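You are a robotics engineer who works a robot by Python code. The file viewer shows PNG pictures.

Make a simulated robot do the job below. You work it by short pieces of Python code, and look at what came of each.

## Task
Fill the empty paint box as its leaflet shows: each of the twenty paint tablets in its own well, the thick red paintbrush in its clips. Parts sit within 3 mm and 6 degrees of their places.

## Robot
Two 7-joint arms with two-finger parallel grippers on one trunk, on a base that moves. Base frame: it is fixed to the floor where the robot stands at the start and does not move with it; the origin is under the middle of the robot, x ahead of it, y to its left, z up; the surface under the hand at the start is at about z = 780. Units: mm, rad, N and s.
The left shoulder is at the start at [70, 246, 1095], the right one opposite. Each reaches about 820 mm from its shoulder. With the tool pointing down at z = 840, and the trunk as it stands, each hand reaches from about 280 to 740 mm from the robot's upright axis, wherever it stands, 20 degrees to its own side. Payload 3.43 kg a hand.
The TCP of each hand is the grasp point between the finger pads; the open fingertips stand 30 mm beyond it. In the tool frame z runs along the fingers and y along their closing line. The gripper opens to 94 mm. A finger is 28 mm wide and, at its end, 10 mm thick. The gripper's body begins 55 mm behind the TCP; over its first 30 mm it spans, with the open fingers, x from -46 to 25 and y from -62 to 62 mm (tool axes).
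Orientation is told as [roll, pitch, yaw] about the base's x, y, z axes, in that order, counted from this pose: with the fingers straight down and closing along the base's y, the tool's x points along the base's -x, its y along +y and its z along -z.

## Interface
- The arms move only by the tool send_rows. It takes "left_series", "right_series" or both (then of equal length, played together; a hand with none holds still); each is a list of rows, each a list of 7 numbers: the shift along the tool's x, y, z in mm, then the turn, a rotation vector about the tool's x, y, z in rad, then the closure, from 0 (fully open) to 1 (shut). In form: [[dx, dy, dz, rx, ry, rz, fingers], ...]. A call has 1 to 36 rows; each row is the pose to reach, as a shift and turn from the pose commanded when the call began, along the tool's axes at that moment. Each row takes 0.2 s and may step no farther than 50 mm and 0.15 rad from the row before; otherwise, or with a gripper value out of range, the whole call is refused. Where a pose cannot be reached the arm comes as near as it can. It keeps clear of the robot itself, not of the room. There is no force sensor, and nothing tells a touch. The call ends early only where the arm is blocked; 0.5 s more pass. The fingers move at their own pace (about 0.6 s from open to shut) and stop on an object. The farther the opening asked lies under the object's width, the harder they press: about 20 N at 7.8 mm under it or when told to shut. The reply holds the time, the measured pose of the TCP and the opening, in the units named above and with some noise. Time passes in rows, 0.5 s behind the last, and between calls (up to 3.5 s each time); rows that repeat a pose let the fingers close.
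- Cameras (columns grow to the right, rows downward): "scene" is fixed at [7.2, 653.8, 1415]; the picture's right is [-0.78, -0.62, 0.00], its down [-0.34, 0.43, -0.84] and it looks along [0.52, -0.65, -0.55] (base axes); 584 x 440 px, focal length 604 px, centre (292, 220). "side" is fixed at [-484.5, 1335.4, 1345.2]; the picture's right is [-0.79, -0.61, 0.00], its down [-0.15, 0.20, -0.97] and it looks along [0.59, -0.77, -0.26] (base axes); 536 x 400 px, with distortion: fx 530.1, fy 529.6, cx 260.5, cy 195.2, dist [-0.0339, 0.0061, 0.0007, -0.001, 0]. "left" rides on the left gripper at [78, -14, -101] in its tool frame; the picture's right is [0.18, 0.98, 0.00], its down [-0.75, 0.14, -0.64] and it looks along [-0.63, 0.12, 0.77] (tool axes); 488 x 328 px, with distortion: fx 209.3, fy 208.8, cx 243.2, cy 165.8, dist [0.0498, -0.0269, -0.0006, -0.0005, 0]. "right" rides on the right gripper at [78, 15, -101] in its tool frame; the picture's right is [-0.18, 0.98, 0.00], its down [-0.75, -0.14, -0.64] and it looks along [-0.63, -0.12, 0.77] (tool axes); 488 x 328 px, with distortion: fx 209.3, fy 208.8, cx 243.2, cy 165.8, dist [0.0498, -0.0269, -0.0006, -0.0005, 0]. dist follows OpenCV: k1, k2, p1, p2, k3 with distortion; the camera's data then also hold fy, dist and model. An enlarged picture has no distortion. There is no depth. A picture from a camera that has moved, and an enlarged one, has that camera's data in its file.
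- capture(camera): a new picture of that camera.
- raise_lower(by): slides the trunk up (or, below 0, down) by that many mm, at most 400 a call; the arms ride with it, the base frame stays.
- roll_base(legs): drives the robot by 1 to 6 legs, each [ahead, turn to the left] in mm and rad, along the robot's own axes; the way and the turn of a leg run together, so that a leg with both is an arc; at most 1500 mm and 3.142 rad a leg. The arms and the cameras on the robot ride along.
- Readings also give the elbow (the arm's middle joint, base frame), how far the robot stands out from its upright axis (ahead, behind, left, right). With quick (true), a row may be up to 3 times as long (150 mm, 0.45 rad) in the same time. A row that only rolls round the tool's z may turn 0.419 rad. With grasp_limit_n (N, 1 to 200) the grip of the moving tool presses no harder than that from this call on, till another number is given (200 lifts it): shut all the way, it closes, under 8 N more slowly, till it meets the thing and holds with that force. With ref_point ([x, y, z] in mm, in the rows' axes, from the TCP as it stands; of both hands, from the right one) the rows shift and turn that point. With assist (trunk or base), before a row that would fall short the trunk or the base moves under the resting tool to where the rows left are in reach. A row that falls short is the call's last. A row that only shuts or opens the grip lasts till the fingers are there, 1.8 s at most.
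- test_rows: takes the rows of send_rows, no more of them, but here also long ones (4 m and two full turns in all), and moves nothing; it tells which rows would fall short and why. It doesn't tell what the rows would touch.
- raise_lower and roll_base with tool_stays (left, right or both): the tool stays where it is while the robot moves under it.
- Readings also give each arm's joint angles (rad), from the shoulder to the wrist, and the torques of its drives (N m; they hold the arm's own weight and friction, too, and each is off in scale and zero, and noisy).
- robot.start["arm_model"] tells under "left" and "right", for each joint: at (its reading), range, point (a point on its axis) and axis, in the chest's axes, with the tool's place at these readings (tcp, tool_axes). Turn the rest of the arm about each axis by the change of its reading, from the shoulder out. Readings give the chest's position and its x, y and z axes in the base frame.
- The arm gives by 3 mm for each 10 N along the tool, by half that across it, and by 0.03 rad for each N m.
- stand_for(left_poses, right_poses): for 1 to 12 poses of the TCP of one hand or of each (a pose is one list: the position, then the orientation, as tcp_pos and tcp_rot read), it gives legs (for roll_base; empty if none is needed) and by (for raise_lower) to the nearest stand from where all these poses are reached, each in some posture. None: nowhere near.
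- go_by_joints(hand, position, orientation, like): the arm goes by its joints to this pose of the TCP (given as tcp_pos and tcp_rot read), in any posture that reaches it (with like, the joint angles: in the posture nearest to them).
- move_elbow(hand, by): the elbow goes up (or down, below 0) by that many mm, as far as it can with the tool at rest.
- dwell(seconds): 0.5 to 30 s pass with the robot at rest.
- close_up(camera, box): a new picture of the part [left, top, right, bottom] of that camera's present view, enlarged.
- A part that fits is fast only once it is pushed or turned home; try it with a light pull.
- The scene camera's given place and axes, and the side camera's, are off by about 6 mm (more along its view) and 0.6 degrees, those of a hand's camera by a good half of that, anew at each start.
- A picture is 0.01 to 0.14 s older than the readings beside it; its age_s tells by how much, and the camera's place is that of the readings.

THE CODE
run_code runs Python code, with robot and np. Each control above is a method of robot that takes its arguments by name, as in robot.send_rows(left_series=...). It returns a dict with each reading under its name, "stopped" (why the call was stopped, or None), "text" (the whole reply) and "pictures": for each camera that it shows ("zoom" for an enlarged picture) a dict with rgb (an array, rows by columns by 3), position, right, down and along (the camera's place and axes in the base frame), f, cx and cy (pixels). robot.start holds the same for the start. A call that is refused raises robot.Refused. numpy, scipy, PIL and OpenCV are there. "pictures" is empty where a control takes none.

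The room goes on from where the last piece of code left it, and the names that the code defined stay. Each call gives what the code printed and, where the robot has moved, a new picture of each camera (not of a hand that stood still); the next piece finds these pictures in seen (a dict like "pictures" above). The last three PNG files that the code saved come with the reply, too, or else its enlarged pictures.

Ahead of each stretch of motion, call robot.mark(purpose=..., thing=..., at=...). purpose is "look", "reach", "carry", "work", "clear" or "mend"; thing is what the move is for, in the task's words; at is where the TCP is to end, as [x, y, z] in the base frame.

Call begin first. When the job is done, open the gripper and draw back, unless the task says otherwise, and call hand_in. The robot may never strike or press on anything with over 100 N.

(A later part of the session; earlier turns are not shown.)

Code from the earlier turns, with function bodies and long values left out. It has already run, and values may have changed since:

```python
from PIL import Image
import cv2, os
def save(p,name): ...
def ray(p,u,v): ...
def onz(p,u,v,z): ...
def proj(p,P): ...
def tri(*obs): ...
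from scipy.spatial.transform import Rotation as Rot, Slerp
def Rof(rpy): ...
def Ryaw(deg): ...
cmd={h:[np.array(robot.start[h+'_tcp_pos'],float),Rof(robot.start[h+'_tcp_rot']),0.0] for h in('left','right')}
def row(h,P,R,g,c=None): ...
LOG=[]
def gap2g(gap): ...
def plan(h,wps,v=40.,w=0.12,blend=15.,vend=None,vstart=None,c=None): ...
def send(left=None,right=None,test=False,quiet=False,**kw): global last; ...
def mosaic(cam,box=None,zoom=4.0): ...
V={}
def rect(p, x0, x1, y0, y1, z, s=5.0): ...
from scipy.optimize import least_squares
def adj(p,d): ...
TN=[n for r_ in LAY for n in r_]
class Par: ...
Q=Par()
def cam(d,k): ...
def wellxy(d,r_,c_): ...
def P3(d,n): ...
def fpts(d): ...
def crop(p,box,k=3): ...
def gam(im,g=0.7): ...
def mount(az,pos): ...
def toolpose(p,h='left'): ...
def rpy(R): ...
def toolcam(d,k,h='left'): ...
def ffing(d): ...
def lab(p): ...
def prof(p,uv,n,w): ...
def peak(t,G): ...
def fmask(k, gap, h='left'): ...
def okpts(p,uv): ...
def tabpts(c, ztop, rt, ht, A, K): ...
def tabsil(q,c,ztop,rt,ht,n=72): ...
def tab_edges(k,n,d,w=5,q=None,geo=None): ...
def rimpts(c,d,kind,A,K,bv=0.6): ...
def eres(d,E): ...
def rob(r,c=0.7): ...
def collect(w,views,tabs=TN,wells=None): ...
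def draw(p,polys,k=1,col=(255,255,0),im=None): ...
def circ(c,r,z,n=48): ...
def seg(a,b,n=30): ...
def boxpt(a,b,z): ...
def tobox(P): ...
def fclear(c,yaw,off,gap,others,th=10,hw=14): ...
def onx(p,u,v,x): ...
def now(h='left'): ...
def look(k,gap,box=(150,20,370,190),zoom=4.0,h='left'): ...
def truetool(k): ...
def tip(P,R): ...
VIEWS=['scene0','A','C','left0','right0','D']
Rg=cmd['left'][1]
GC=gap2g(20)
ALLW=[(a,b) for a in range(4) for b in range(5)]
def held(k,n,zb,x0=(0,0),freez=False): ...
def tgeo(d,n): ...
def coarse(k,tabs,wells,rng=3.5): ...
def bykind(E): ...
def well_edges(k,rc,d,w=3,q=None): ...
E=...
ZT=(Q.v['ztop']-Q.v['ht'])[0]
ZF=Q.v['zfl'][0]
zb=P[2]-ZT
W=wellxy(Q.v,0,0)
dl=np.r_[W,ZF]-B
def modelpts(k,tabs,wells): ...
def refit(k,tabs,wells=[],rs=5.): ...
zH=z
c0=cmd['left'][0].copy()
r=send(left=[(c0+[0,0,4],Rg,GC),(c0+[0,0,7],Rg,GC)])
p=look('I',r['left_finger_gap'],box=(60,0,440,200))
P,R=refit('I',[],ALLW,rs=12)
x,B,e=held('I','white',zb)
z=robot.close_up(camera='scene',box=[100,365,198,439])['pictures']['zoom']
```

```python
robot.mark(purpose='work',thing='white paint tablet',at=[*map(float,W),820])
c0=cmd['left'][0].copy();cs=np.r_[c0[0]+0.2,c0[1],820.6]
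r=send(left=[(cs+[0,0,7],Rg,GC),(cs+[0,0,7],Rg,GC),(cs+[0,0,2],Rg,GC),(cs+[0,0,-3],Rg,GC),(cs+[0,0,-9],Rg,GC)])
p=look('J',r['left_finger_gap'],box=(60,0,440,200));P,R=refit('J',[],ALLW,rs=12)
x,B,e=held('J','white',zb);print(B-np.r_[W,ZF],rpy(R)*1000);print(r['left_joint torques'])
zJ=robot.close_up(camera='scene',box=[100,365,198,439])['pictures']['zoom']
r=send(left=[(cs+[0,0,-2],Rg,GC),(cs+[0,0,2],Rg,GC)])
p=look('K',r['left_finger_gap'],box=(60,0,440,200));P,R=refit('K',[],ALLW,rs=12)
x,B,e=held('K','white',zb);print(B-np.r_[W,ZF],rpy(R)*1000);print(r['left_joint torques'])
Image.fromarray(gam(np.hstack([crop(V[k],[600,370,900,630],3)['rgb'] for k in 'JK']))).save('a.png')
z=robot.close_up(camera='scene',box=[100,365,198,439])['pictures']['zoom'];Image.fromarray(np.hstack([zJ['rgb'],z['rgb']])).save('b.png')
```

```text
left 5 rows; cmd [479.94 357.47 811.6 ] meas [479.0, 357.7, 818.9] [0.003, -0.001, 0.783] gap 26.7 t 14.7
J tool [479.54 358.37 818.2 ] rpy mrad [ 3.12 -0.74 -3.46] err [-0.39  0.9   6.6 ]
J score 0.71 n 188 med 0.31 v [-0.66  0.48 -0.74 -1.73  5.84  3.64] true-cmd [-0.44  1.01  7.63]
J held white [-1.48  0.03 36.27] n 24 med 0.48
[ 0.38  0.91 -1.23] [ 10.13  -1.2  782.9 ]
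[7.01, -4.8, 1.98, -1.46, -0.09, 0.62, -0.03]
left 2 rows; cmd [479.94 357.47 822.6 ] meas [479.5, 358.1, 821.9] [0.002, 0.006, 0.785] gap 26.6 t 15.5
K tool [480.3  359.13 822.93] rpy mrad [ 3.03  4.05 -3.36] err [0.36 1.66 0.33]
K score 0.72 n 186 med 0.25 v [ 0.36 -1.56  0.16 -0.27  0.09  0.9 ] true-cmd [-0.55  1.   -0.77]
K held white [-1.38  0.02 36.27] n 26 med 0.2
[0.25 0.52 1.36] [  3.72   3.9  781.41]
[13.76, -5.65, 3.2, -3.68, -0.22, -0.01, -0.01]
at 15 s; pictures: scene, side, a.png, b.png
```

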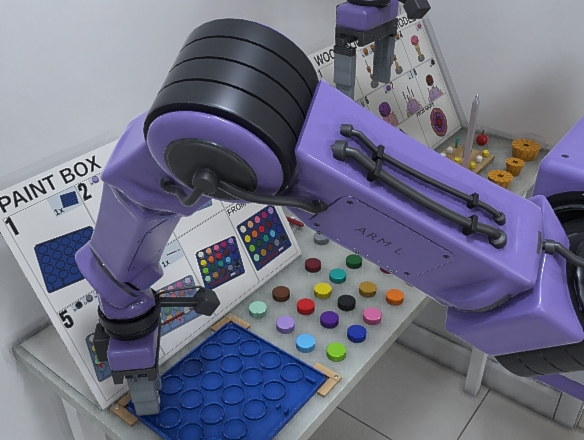

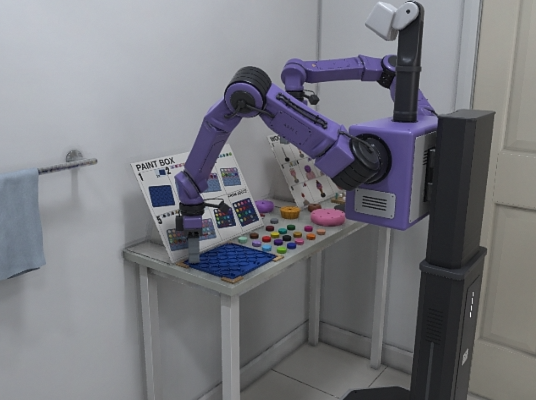

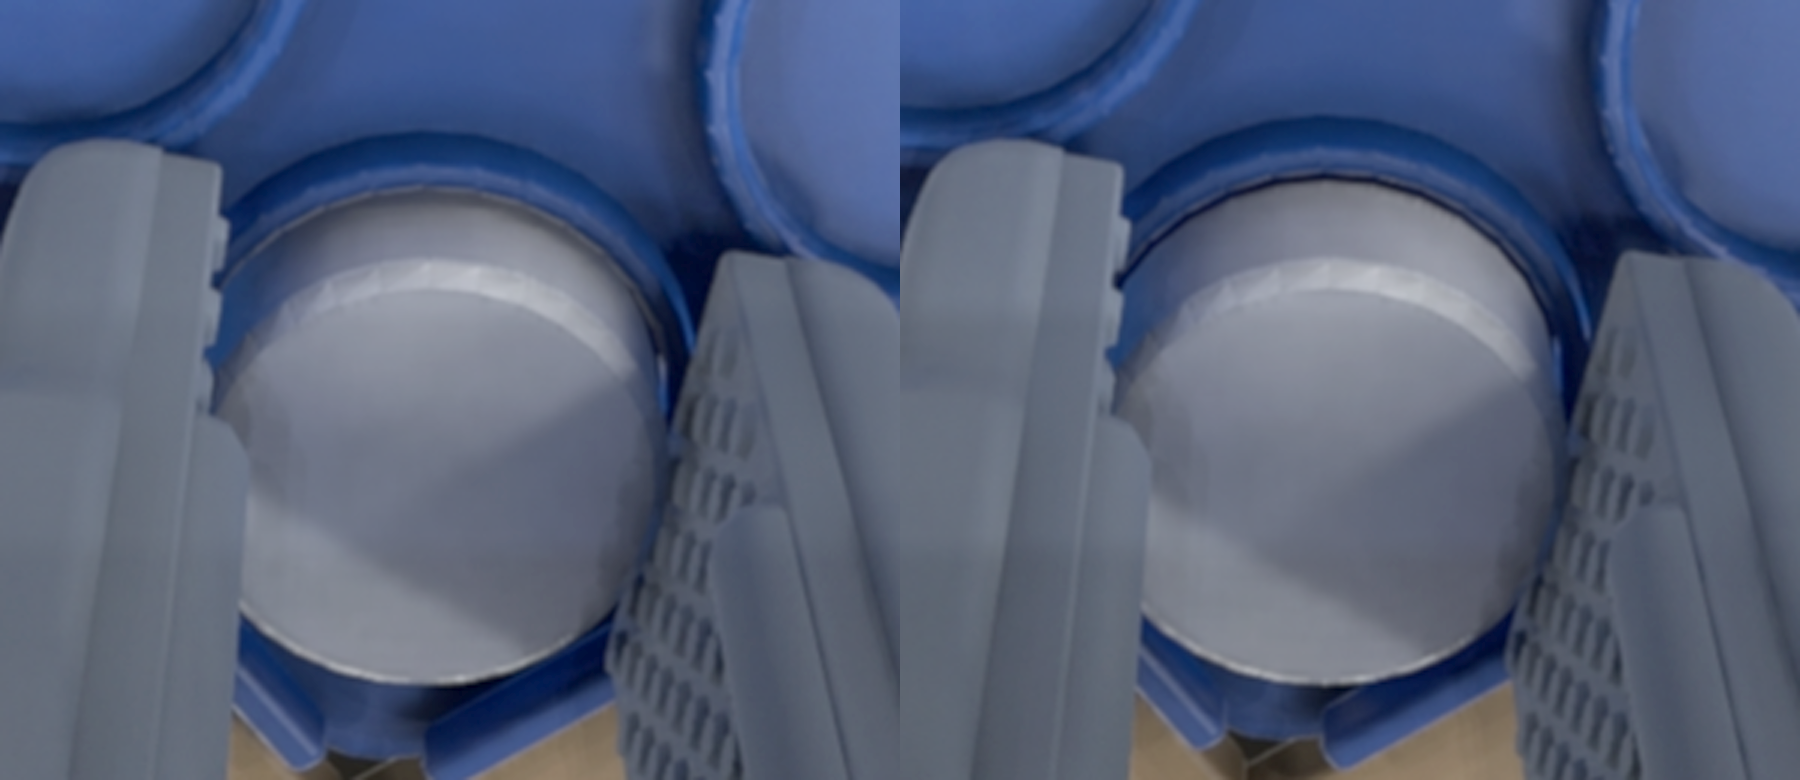

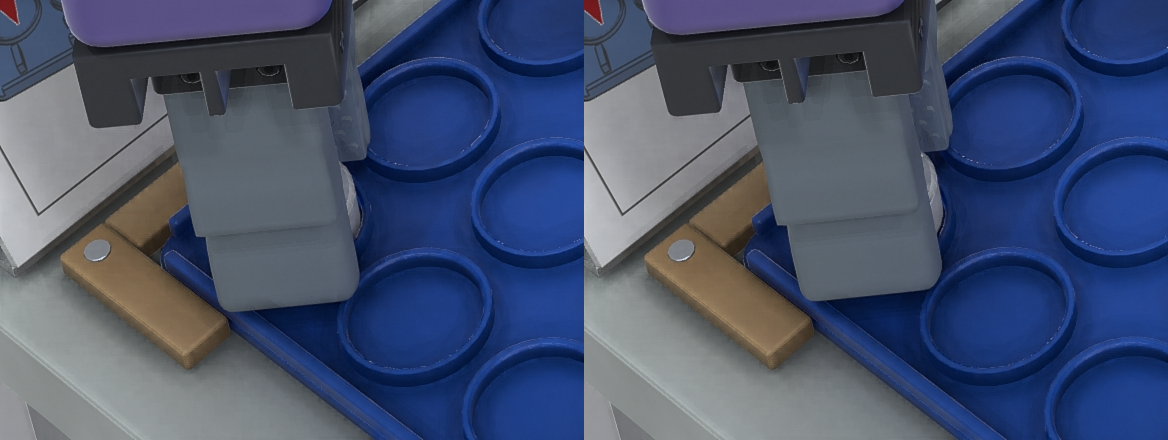

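```python
zc=adj(robot.close_up(camera='scene',box=[255,365,353,439])['pictures']['zoom'],Q.v['mS'])
a=crop(zc,[200,30,500,400],4)
im=gam(a['rgb'],0.55)
Image.fromarray(im).save('a.png')
b=crop(cam(Q.v,'C'),[1330,500,1880,760],3);Image.fromarray(gam(b['rgb'],0.5)).save('b.png')
zl=mosaic('left',[20,120,190,240],6.0);c=crop(zl,[0,0,zl['rgb'].shape[1],zl['rgb'].shape[0]],1.5);Image.fromarray(gam(c['rgb'])).save('c.png')
ca,cb=a,b
```

```text
at 15 s; pictures: a.png, b.png, c.png
```

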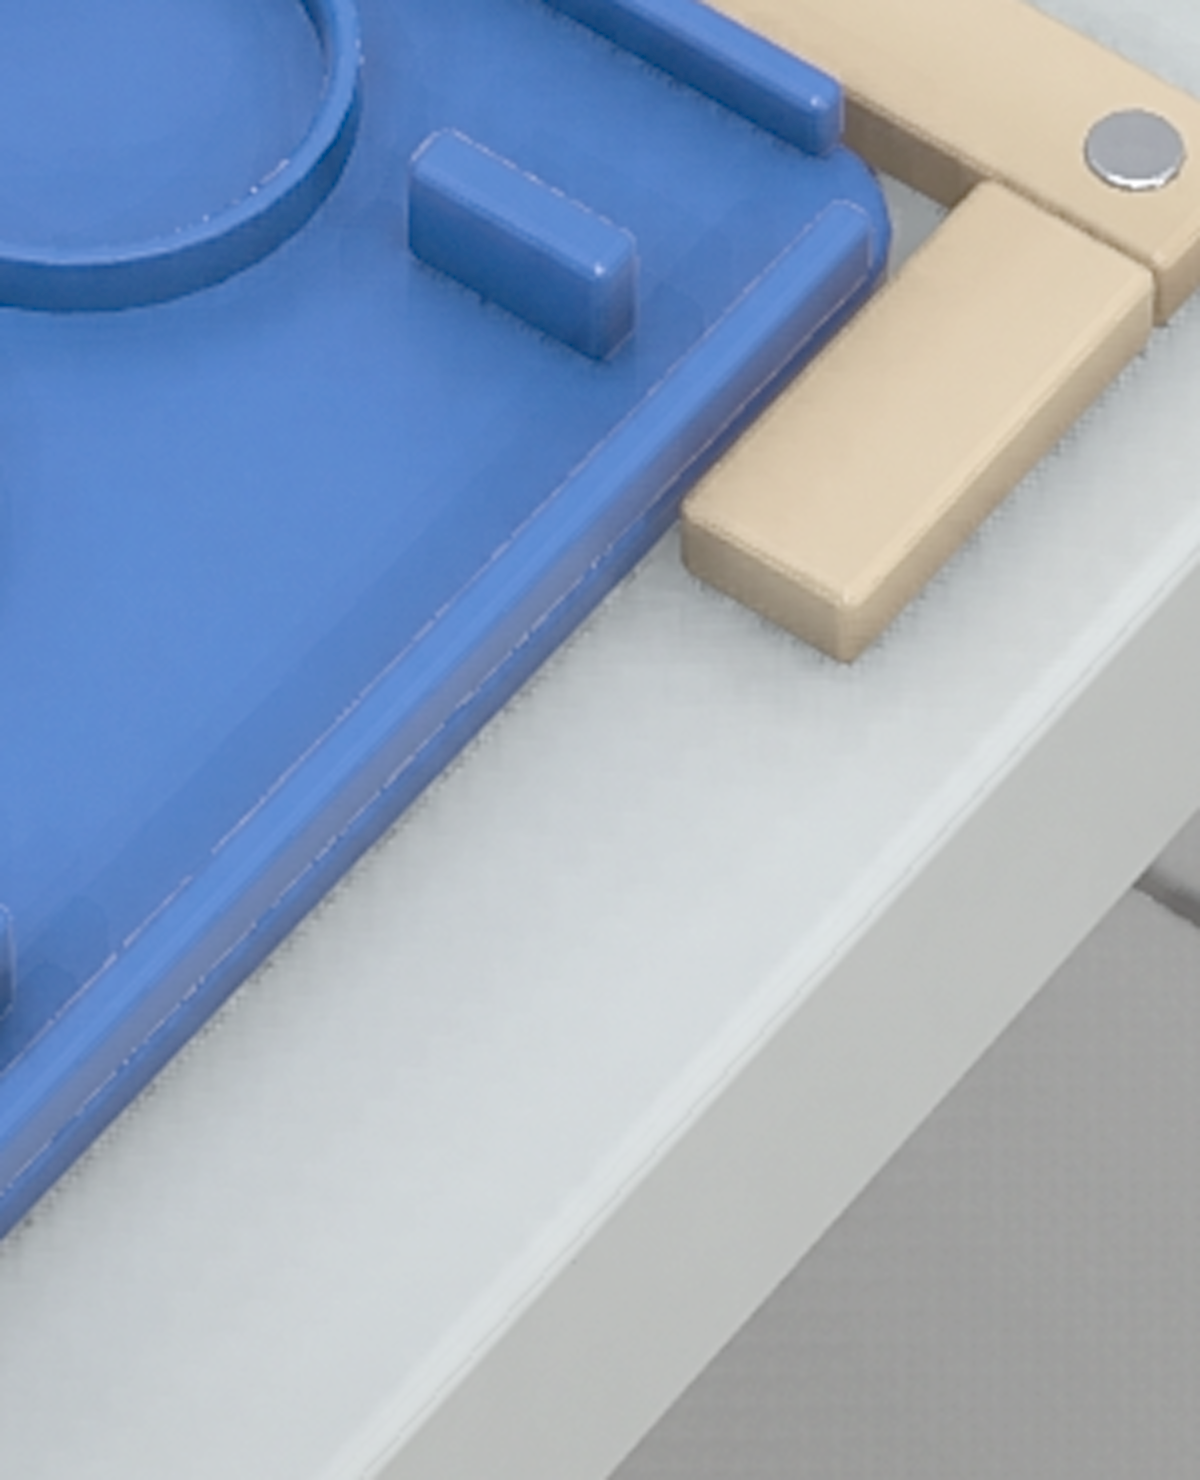

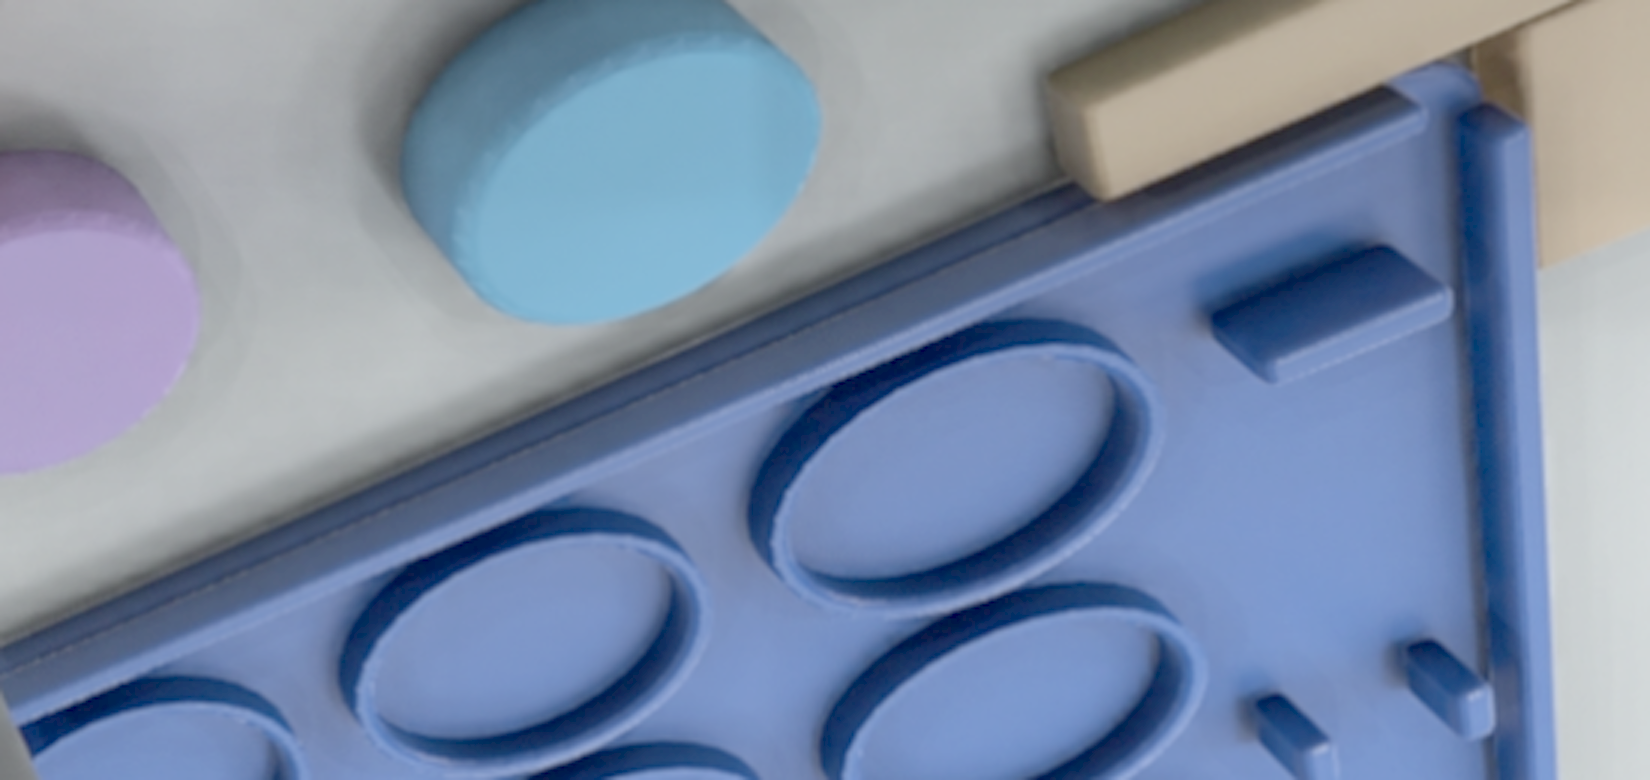

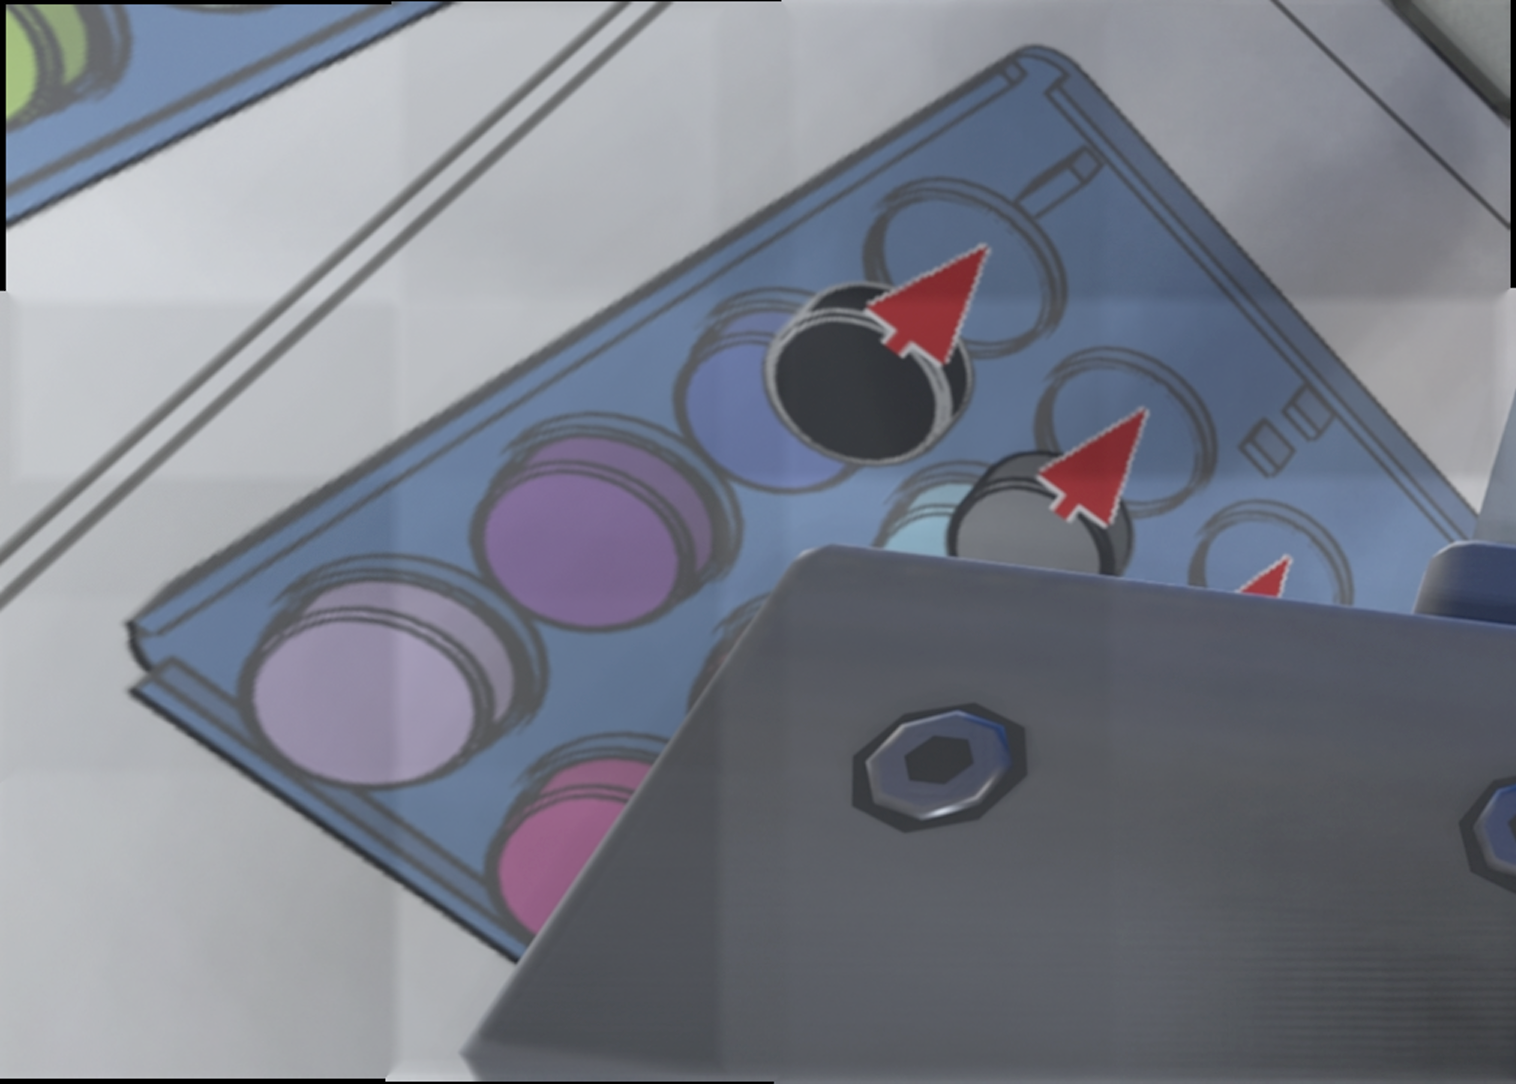

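```python
robot.mark(purpose='work',thing='white paint tablet',at=[*map(float,W),820])
cs=np.array([480.0,357.3,819.9]);GO=gap2g(34);GP=gap2g(8)
Z=lambda z:np.array([0,0,z],float)
r=send(left=[(cs+Z(9),Rg,GC),(cs+Z(15),Rg,GC),(cs+Z(12),Rg,GC),(cs+Z(6),Rg,GC),(cs+Z(2.5),Rg,GC),(cs+Z(-0.8),Rg,GC)])
p=look('L',r['left_finger_gap'],box=(60,0,440,200));P,R=refit('L',[],ALLW,rs=12)
h_=P[2]-35.0-ZF;print('tablet underside above floor',h_)
if h_<1.3:
    r=send(left=[(cs+Z(-0.8),Rg,GO),(cs+Z(4),Rg,GO),(cs+Z(9.5),Rg,GO),(cs+Z(9.5),Rg,GO),(cs+Z(9.5),Rg,GP),(cs+Z(5),Rg,GP),(cs+Z(-1),Rg,GP),(cs+Z(-6.5),Rg,GP)])
    p=look('M',r['left_finger_gap'],box=(60,0,440,200));P,R=refit('M',[],ALLW,rs=12)
    print('tips above floor',tip(P,R)[2]-ZF,r['left_joint torques'])
    Image.fromarray(gam(crop(p,[560,300,960,660],3)['rgb'])).save('a.png')
    z=robot.close_up(camera='scene',box=[100,365,198,439])['pictures']['zoom'];save(z,'b.png')
```

```text
left 6 rows; cmd [480.  357.3 819.1] meas [479.4, 358.0, 818.5] [0.002, 0.006, 0.785] gap 26.6 t 17.1
L tool [479.57 359.29 818.89] rpy mrad [ 4.38  4.8  -5.26] err [-0.43  1.99 -0.21]
L score 0.73 n 198 med 0.19 v [-0.09 -0.61 -0.72 -1.55  0.26 -0.61] true-cmd [-0.82  1.32  0.08]
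tablet underside above floor -0.025760846228308765
left 8 rows; cmd [480.  357.3 813.4] meas [479.7, 358.8, 826.0] [0.0, -0.003, 0.78] gap 8.0 t 19.7
M tool [480.74 359.72 825.96] rpy mrad [ 1.79 -3.03 -4.08] err [ 0.74  2.42 12.56]
M score 0.78 n 200 med 0.19 v [ 0.19 -1.86 -1.35 -1.07  0.75  1.2 ] true-cmd [-0.74  0.79 12.48]
tips above floor 11.678289155374614 [2.01, -3.88, 1.56, 0.89, 0.23, 0.78, -0.06]
at 20 s; pictures: scene, right, left, side, a.png, b.png
```

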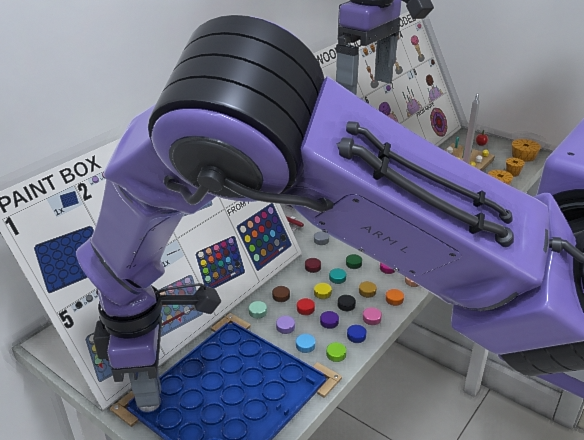

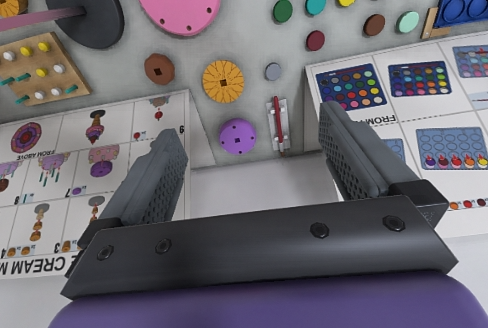

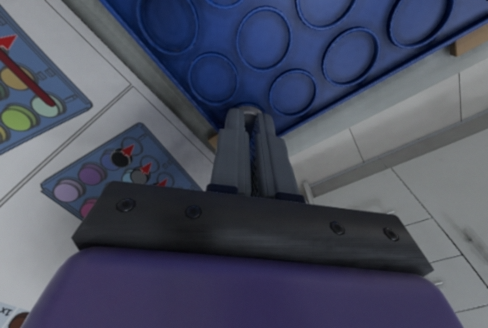

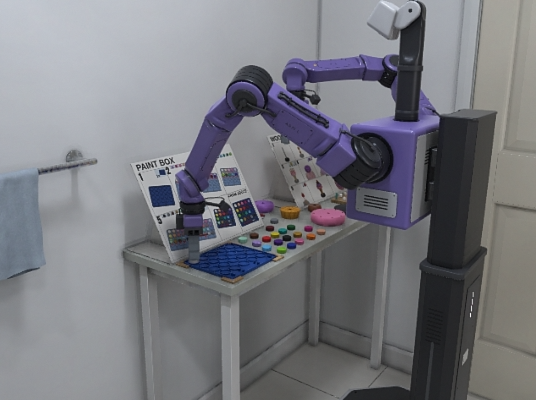

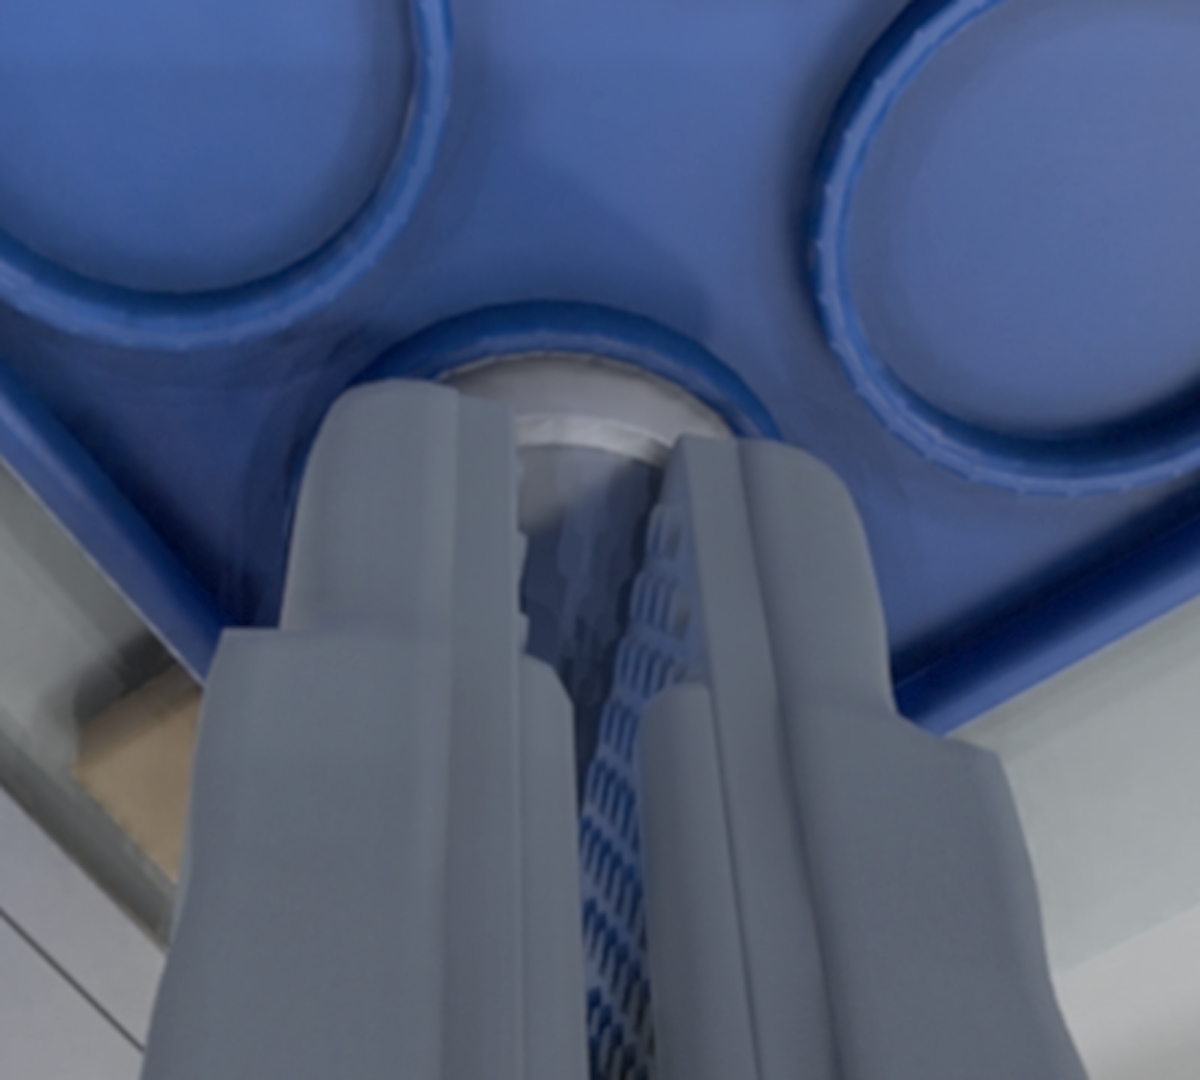

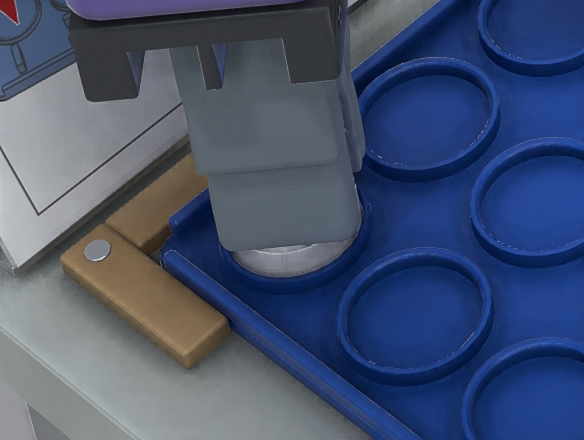

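```python
robot.mark(purpose='work',thing='white paint tablet',at=[*map(float,W),822])
r=send(left=[(cs+Z(3),Rg,GP),(cs+Z(10),Rg,GP),(cs+Z(10),Rg,GP),(cs+Z(10),Rg,gap2g(35)),(cs+Z(5),Rg,gap2g(35)),(cs+Z(0.8),Rg,gap2g(35)),(cs+Z(0.8),Rg,gap2g(35)),(cs+Z(0.8),Rg,GC)])
p=look('N',r['left_finger_gap'],box=(60,0,440,200));P1,R=refit('N',[],ALLW,rs=12)
zN=robot.close_up(camera='scene',box=[100,365,198,439])['pictures']['zoom']
r=send(left=[(cs+Z(3.2),Rg,GC)])
p=look('O',r['left_finger_gap'],box=(60,0,440,200));P2,R=refit('O',[],ALLW,rs=12)
print(P2-P1,r['left_joint torques'])
Image.fromarray(gam(np.hstack([crop(V[k],[600,370,900,630],3)['rgb'] for k in 'NO']))).save('a.png')
z=robot.close_up(camera='scene',box=[100,365,198,439])['pictures']['zoom'];Image.fromarray(np.hstack([zN['rgb'],z['rgb']])).save('b.png')
```

```text
left 8 rows; cmd [480.  357.3 820.7] meas [479.7, 357.8, 820.6] [0.002, -0.003, 0.782] gap 26.4 t 22.1
N tool [480.77 358.47 820.56] rpy mrad [ 3.7  -2.69 -5.41] err [ 0.77  1.17 -0.14]
N score 0.71 n 185 med 0.43 v [-1.48  0.47 -1.14  5.6  16.23  8.59] true-cmd [-0.3   0.74  0.69]
left 1 rows; cmd [480.  357.3 823.1] meas [479.5, 356.6, 823.1] [0.002, -0.003, 0.782] gap 26.4 t 22.7
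O tool [479.7  358.76 822.61] rpy mrad [ 3.37 -2.01 -1.65] err [-0.3   1.46 -0.49]
O score 0.69 n 195 med 0.22 v [ 0.21 -0.7  -0.19 -2.51 -2.25  1.75] true-cmd [-0.47  1.1  -0.61]
[-0.17  0.36  1.1 ] [13.77, -4.99, 3.37, -3.64, -0.13, -0.11, -0.02]
at 23 s; pictures: scene, right, left, side, a.png, b.png
```

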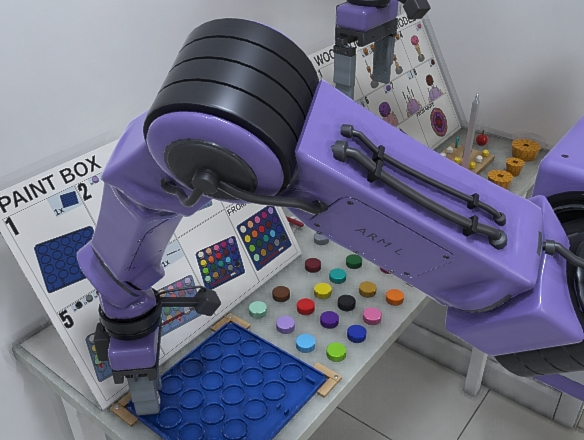

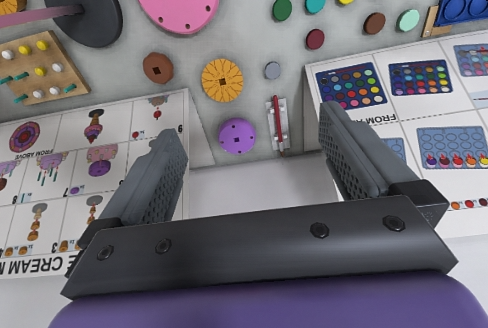

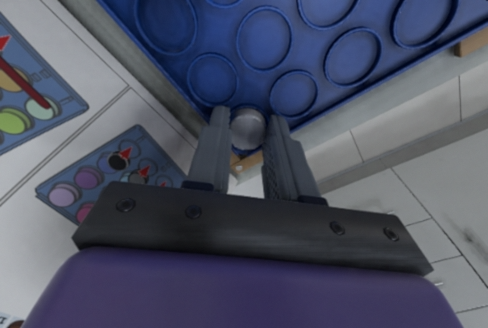

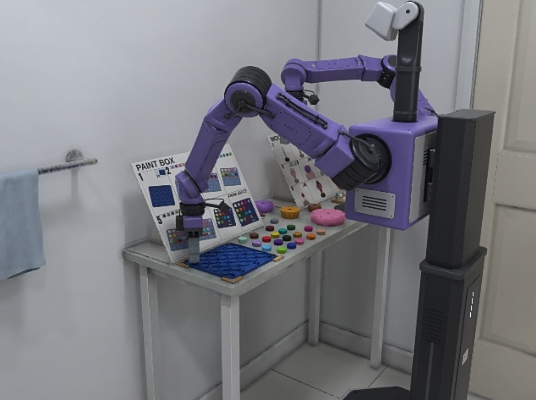

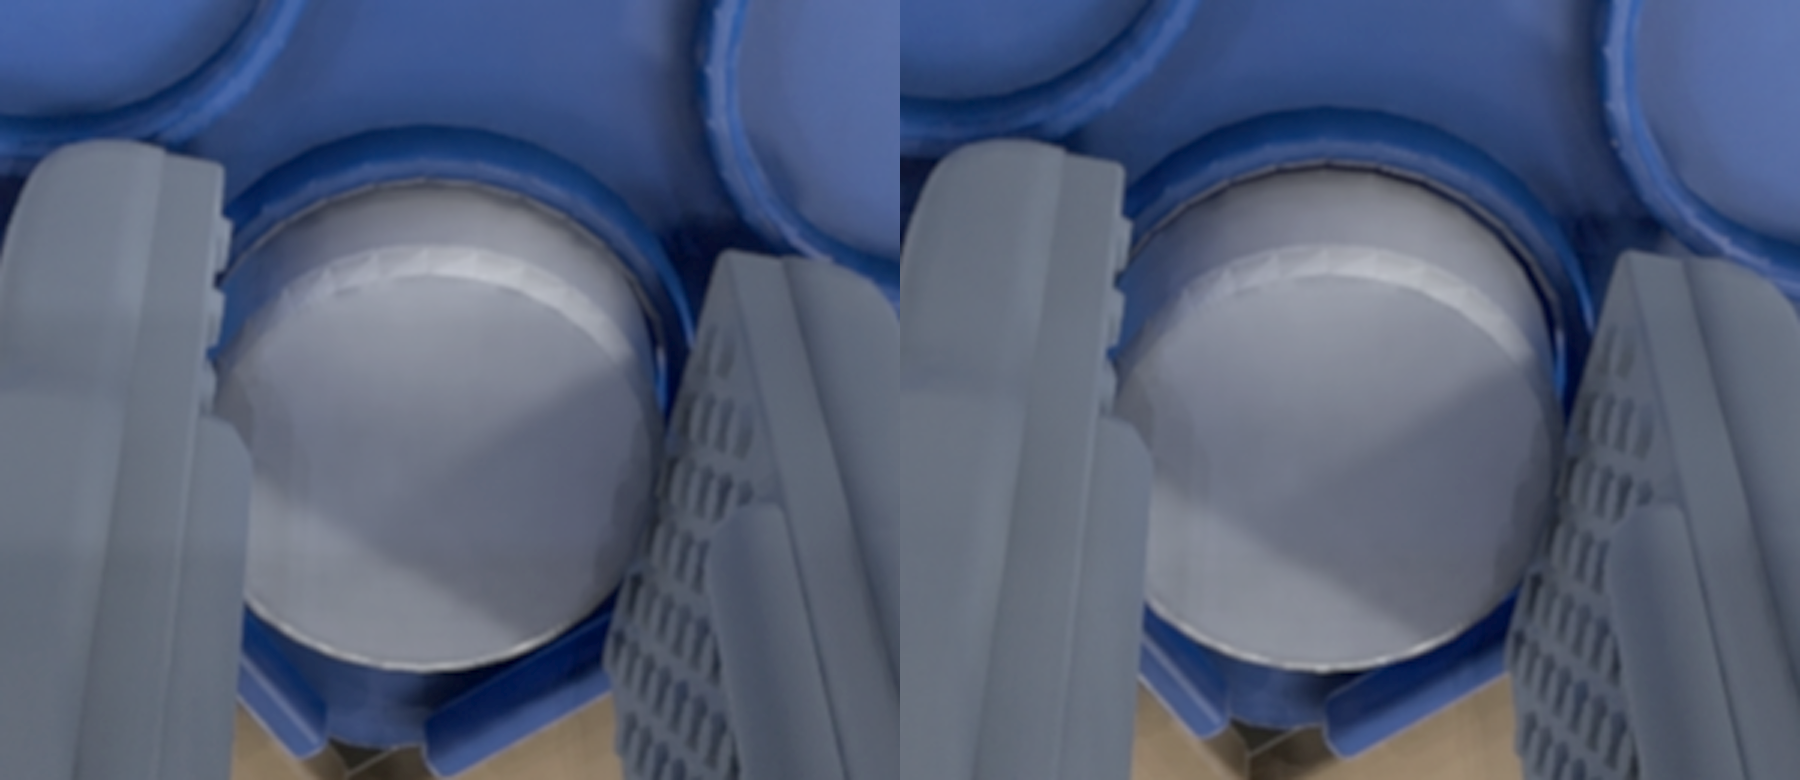

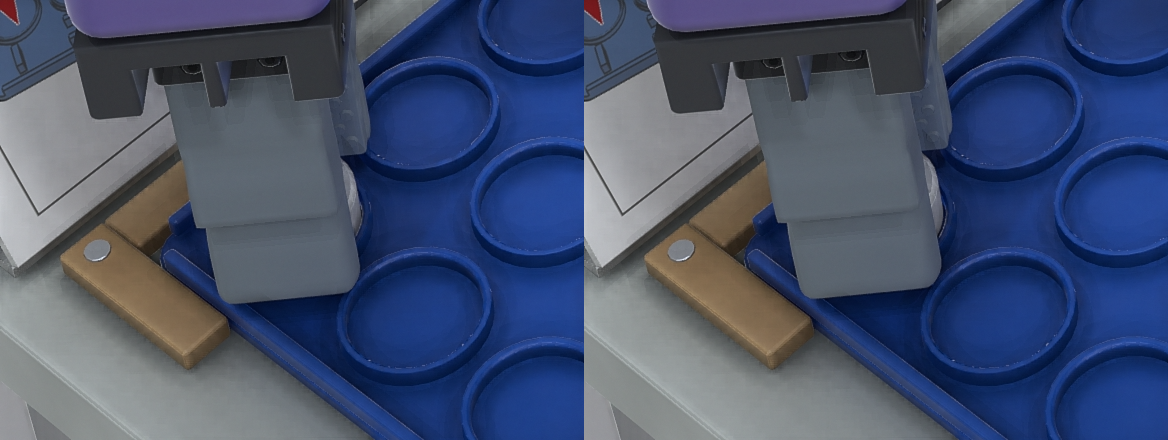

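```python
import itertools
OFF=3.2;GAP=36.;GO=gap2g(GAP);GC=gap2g(20);ZB=36.0;SEAT=ZF+0.45
PY={}
for i,n in enumerate(TN[1:],1):
    rest=[Q.v[m] for m in TN[i+1:]]
    cl={y:fclear(Q.v[n],y,OFF,GAP,rest,th=10.5) for y in range(-15,101,5)}
    good=[y for y in cl if cl[y]>=3.0]
    PY[n]=min(good,key=lambda y:abs(y-45)) if good else max(cl,key=cl.get)
    print(n,PY[n],round(cl[PY[n]],1),'at45',round(cl[45],1))
placed={'white':(0,0)}
def ontable(): return [n for n in TN if n not in placed and n!=inhand]
inhand=None
def tgeo(d,n):
    if n in placed: return (wellxy(d,*placed[n]),SEAT+d['ht'][0],d['rt'][0],d['ht'][0])
    return (d[n],d['ztop'][0],d['rt'][0],d['ht'][0])
def hop(h,P1,R1,g,up=(5,16),down=(9,3,0),top=17,peak=30,vmax=46.,pre=[]):
    P0,Ra,_=cmd[h];P1=np.array(P1,float)
    rows=list(pre)+[(P0+Z(u),Ra,g) for u in up]
    rv=Rot.from_matrix(Ra.T@R1).as_rotvec();D=np.linalg.norm((P1-P0)[:2])
    N=2
    while True:
        k=np.arange(1,N+1);w=np.minimum(1,np.minimum((k-0.3)/2.2,(N+0.5-k)/2.4));w/=w.sum()
        if w.max()*D<=vmax and w.max()*np.linalg.norm(rv)<=0.14: break
        N+=1
    s=np.cumsum(w);za=P0[2]+up[-1];zb_=P1[2]+top;zp=max(P0[2],P1[2]-8)+peak
    for j in range(N):
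        t=(j+1)/N;z=za+(zb_-za)*t;z+=max(0,zp-max(za,zb_)*0.5-min(za,zb_)*0.5)*np.sin(np.pi*t)**0.7 if t<1 else 0
        rows.append((np.r_[(P0+(P1-P0)*s[j])[:2],z],Ra@Rot.from_rotvec(rv*s[j]).as_matrix(),g))
    return rows+[(P1+Z(u),R1,g) for u in down]
def occl(k,extra=None):
    """mask of placed tablets (and a held one) for the well edges"""
    q=cam(Q.v,k);m=np.zeros(V[k]['mask'].shape,np.uint8)
    G=[tgeo(Q.v,n) for n in placed]+([extra] if extra else [])
    for c,zt,rt,ht in G:
        X=np.vstack([circ(c,rt,zt,24),circ(c,rt,max(zt-ht,ZF+4),24)])
        if ((X-q['position'])@q['along']).min()<20: continue
        cv2.fillConvexPoly(m,cv2.convexHull(proj(q,X).astype(np.int32)),1)
    return cv2.dilate(m,np.ones((7,7),np.uint8))
def edges_all(k,tabs,wells,w,hx=None):
    p=V[k];m0=p['mask'];E=[]
    for n in tabs:
        e=tab_edges(k,n,Q.v,w,geo=tgeo(Q.v,n))
        if e and len(e['A']):
            if n in placed:
                o=e['K']>0.05;e={a:(b[o] if isinstance(b,np.ndarray) else b) for a,b in e.items()}
            if len(e['A']): e['geo']=tgeo(Q.v,n);e['X']=tabpts(*e['geo'],e['A'],e['K']);e['w']=0.35 if n in placed else 1.;E.append(e)
    if wells:
        ex=None
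        if hx is not None: P,R=truetool(k);B=P+R@hx;ex=(B[:2],B[2]+11.15,14,11.15)
        p['mask']=m0|occl(k,ex)
        for rc in wells:
            for e in well_edges(k,rc,Q.v,w):
                if len(e['A']) and not(e['kind']=='ib' and rc in placed.values()):
                    e['X']=rimpts(wellxy(Q.v,*rc),Q.v,e['kind'],e['A'],e['K']);e['w']=1.;E.append(e)
        p['mask']=m0
    return E
BIAS=np.array([-0.4,1.5,-0.6])
def refit(k,tabs,wells=[],hx=None,quiet=False):
    p=V[k];key='v'+k;Q.add(key,np.zeros(6),[0.9]*3+[2.5]*3)
    m0=p['mask']
    if wells:
        ex=None
        if hx is not None: P,R=truetool(k);B=P+R@hx;ex=(B[:2],B[2]+11.15,14,11.15)
        p['mask']=m0|occl(k,ex)
    b=coarse(k,[n for n in tabs if n not in placed],wells,3.15);p['mask']=m0
    best=None;v0=Q.v[key].copy();q0=cam(Q.v,k);Rc=np.c_[q0['right'],q0['down'],q0['along']]
    for dz in(0,-0.8,0.8):
        Q.v[key]=v0.copy();Q.v[key][2]+=dz
        for w,rs in((4,0.7),(4,1.5),(3,2.5),(3,2.5),(2.5,2.5)):
            E=edges_all(k,tabs,wells,w,hx);X=np.vstack([e['X'] for e in E]);x=np.vstack([e['x'] for e in E]);nn=np.vstack([e['nn'] for e in E]);wt=np.concatenate([np.full(len(e['A']),e['w']) for e in E])
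            Q.sig[key][3:]=rs
            f=lambda d:((proj(cam(d,k),X)-x)*nn).sum(1)
            Q.solve(lambda d:rob(f(d)*wt,0.7)/1.0,keys=[key],nfev=20)
        r_=f(Q.v);sc=np.exp(-(r_*wt/0.5)**2).sum()-0.5*((Q.v[key]/Q.sig[key])**2).sum()
        if best is None or sc>best[0]: best=(sc,Q.v[key].copy(),float(np.median(np.abs(r_*wt))),len(r_),E)
    Q.v[key]=best[1];p['med']=best[2];p['n']=best[3];p['E']=best[4];P,R=truetool(k)
    if not quiet: print('  ',k,'n',best[3],'med',round(best[2],2),'v',best[1],'true-cmd',P-p['cmd'][0])
    return P,R
for k in 'NO': refit(k,[],ALLW)
```

```text
peach 45 9.9 at45 9.9
pink 45 6.5 at45 6.5
magenta 45 29.2 at45 29.2
lavender 60 3.8 at45 0.7
yellow 85 3.2 at45 0.3
orange 45 13.0 at45 13.0
red 40 3.0 at45 0.9
maroon 45 5.6 at45 5.6
purple 15 3.1 at45 2.3
lime 45 4.9 at45 4.9
dkgreen 45 10.2 at45 10.2
teal 45 12.1 at45 12.1
ltblue 45 45.9 at45 45.9
dkblue 45 25.5 at45 25.5
mint 45 8.1 at45 8.1
ochre 45 14.7 at45 14.7
brown 45 67.2 at45 67.2
grey 45 99 at45 99
black 45 99 at45 99
   N n 192 med 0.21 v [ 0.93 -0.91 -0.62 -1.13  0.83 -0.81] true-cmd [-0.64  0.94 -0.16]
   O n 197 med 0.2 v [ 0.15 -0.55 -0.11 -1.36 -1.83  1.78] true-cmd [-0.44  1.14 -0.67]
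at 23 s; pictures: none, as the robot has not moved
```

```python
NAME={'white':'white','peach':'peach','pink':'pink','magenta':'magenta','lavender':'lavender','yellow':'yellow','orange':'orange','red':'red','maroon':'dark red','purple':'dark purple','lime':'light green','dkgreen':'dark green','teal':'teal','ltblue':'light blue','dkblue':'dark blue','mint':'mint','ochre':'ochre','brown':'brown','grey':'grey','black':'black'}
def look(k,gap,box=(60,0,440,200),zoom=4.0,h='left'):
    V[k]=mosaic(h,list(box),zoom);V[k]['mask']=fmask(k,gap,h);V[k]['cmd']=[np.array(c) for c in cmd[h]]
    V[k]['P'],V[k]['R']=toolpose(V[k],h);return V[k]
def fdir(R): v=-R[:2,0];return v/np.linalg.norm(v)
class Halt(Exception): pass
def go(rows,right=None):
    t=robot.test_rows(**{'left_series':[row('left',*q) for q in rows]}) if right is None else None
    if t is not None and 'every row is in reach' not in t['text']: raise Halt(t['text'])
    r=send(left=rows,right=right,quiet=True)
    if r['stopped']: raise Halt('stopped')
    return r
ST={}
def release(prev):
    P0,R_,_=cmd['left']
    robot.mark(purpose='clear',thing=NAME[prev]+' paint tablet',at=(P0+Z(16)).tolist())
def reach(n,zb=ZB,opening=True,right=None):
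    R1=Ryaw(PY[n]);goal=np.r_[Q.v[n]-OFF*fdir(R1),ZT+zb]
    robot.mark(purpose='reach',thing=NAME[n]+' paint tablet',at=goal.round(1).tolist())
    P0,Ra,_=cmd['left']
    rows=hop('left',goal-BIAS+Z(0.2),R1,GO,up=(6,17),pre=[(P0,Ra,GO)] if opening else [])
    r=go(rows,right)
    k='p_'+n;look(k,r['left_finger_gap']);P,R=refit(k,ontable(),ALLW if len(ontable())<5 else [])
    x=R.T@(np.r_[Q.v[n],ZT]-P);ST[n]=dict(x=x,zb=zb,goal=goal,P=P,R=R)
    print('  ',n,'tablet in tool',x,'rows',len(rows),'t',r['time_s'])
    return x
def carry(n):
    global inhand
    s=ST[n];x=s['x'].copy();P0,Ra,_=cmd['left'];i=TN.index(n);rc=(i//5,i%5);pre=[]
    if V['p_'+n]['med']>0.45 or abs(x[1])>3.0: raise Halt('pick view doubtful')
    want=np.array([-OFF,0,s['zb']]);e=x-want
    if abs(e[0])>1.2 or e[0]>0.8 or abs(e[1])>1.8 or not(-0.6<e[2]<0.7):
        P0=P0+Ra@e;x=want.copy();pre=[(P0,Ra,GO)];print('   trim',e)
    r=go(pre+[(P0,Ra,GC)])
    if not 25.3<r['left_finger_gap']<28: raise Halt('gap %s'%r['left_finger_gap'])
    k='g_'+n;look(k,r['left_finger_gap']);inhand=n
    x[1]=-0.28
    if pre and len(ontable())>=2:
        P,R=refit(k,ontable(),ALLW if len(ontable())<5 else []);x[2]=0.6*(P[2]-ZT)+0.4*x[2]
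    else: Q.add('v'+k,np.zeros(6),[0.9]*3+[2.5]*3)
    x,B,e=held(k,n,x[2],x[:2]);s['h']=x
    R1=Ryaw(45);W=wellxy(Q.v,*rc);hov=np.r_[W,ZF+8.0]-R1@x
    robot.mark(purpose='carry',thing=NAME[n]+' paint tablet',at=(hov-Z(7.5)).round(1).tolist())
    r=go(hop('left',hov-BIASW,R1,GC,up=(5,17),down=(3,0),top=10,peak=30))
    return hover(n)
BIASW=np.array([-0.4,1.2,-0.5])
def hover(n,tag='h_'):
    s=ST[n];i=TN.index(n);rc=(i//5,i%5);W=wellxy(Q.v,*rc);k=tag+n
    look(k,last['left_finger_gap']);P,R=refit(k,list(placed),ALLW,hx=s['h'])
    x,B,e=held(k,n,s['h'][2],s['h'][:2]);s['h2']=x
    s['dl']=np.r_[W,SEAT]-B;print('  ',n,'to well',s['dl'],'t',last['time_s'])
    if V[k]['med']>0.45 or np.abs(x-s['h']).max()>0.7 or not 25.3<last['left_finger_gap']<28: raise Halt('hover view doubtful')
    return s['dl']
def insert(n,over=1.0):
    global inhand
    s=ST[n];dl=s['dl'];P0,Ra,_=cmd['left'];i=TN.index(n);rc=(i//5,i%5);W=wellxy(Q.v,*rc)
    if np.linalg.norm(dl[:2])>3.5: raise Halt('far off')
    z=dl[2]
    r=go([(P0+dl*[1,1,0]+Z(min(0,z+6.0)),Ra,GC),(P0+dl*[1,1,0]+Z(z+3),Ra,GC),(P0+dl*[1,1,0]+Z(z-over),Ra,GC)])
    k='s_'+n;look(k,r['left_finger_gap']);P,R=refit(k,list(placed),ALLW,hx=s['h2'])
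    d_=P+R@s['h2']-np.r_[W,SEAT];print('  ',n,'seated: off',d_,'t',r['time_s'])
    if d_[2]>max(0,-over)+1.0 or np.linalg.norm(d_[:2])>1.2: raise Halt('not seated')
    placed[n]=rc;inhand=None
def held(k,n,zb,x0=(0,0),freez=False):
    P,R=truetool(k);q=cam(Q.v,k);p=V[k];rt,ht=Q.v['rt'][0],Q.v['ht'][0]
    m0=p['mask'];p['mask']=fmask(k,29.);x=np.array([x0[0],x0[1],zb],float)
    def geo(x):
        B=P+R@x;return B[:2],B[2]+ht,rt,ht
    for w in(7,4,3):
        e=tab_edges(k,'white' if n in('dkblue','ltblue','purple','brown','maroon','dkgreen') else n,Q.v,w,q=q,geo=geo(x))
        def fr(y):
            return np.r_[rob(((proj(q,tabpts(*geo(np.r_[y,zb]),e['A'],e['K']))-e['x'])*e['nn']).sum(1),1.5 if w>5 else 0.7),(y[1]+0.28)/0.3]
        o=least_squares(fr,x[:2]);x=np.r_[o.x,zb]
    p['mask']=m0
    print('  ',k,'held',x,'n',len(e['A']),'med',round(float(np.median(np.abs(o.fun))),2))
    return x,P+R@x,e
def pics(keys,name='a.png',box=(540,280,980,680),k=1.3):
    Image.fromarray(gam(np.hstack([crop(V[q],list(box),k)['rgb'] for q in keys]))).save(name)
robot.mark(purpose='carry',thing='white paint tablet',at=cs.tolist())
r=send(left=[(cs+Z(0),Rg,GC)])
reach('peach');save(V['p_peach'],'a.png')
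```

```text
left 1 rows; cmd [480.  357.3 819.9] meas [479.5, 358.7, 820.6] [0.002, -0.003, 0.782] gap 26.4 t 23.1
   p_peach n 72 med 0.16 v [ 0.02  1.07  1.53 -1.15  0.12  0.12] true-cmd [-0.43  2.04 -1.39]
   peach tablet in tool [-2.89 -0.51 35.4 ] rows 19 t 28.0
at 28 s; pictures: scene, left, side, a.png
```

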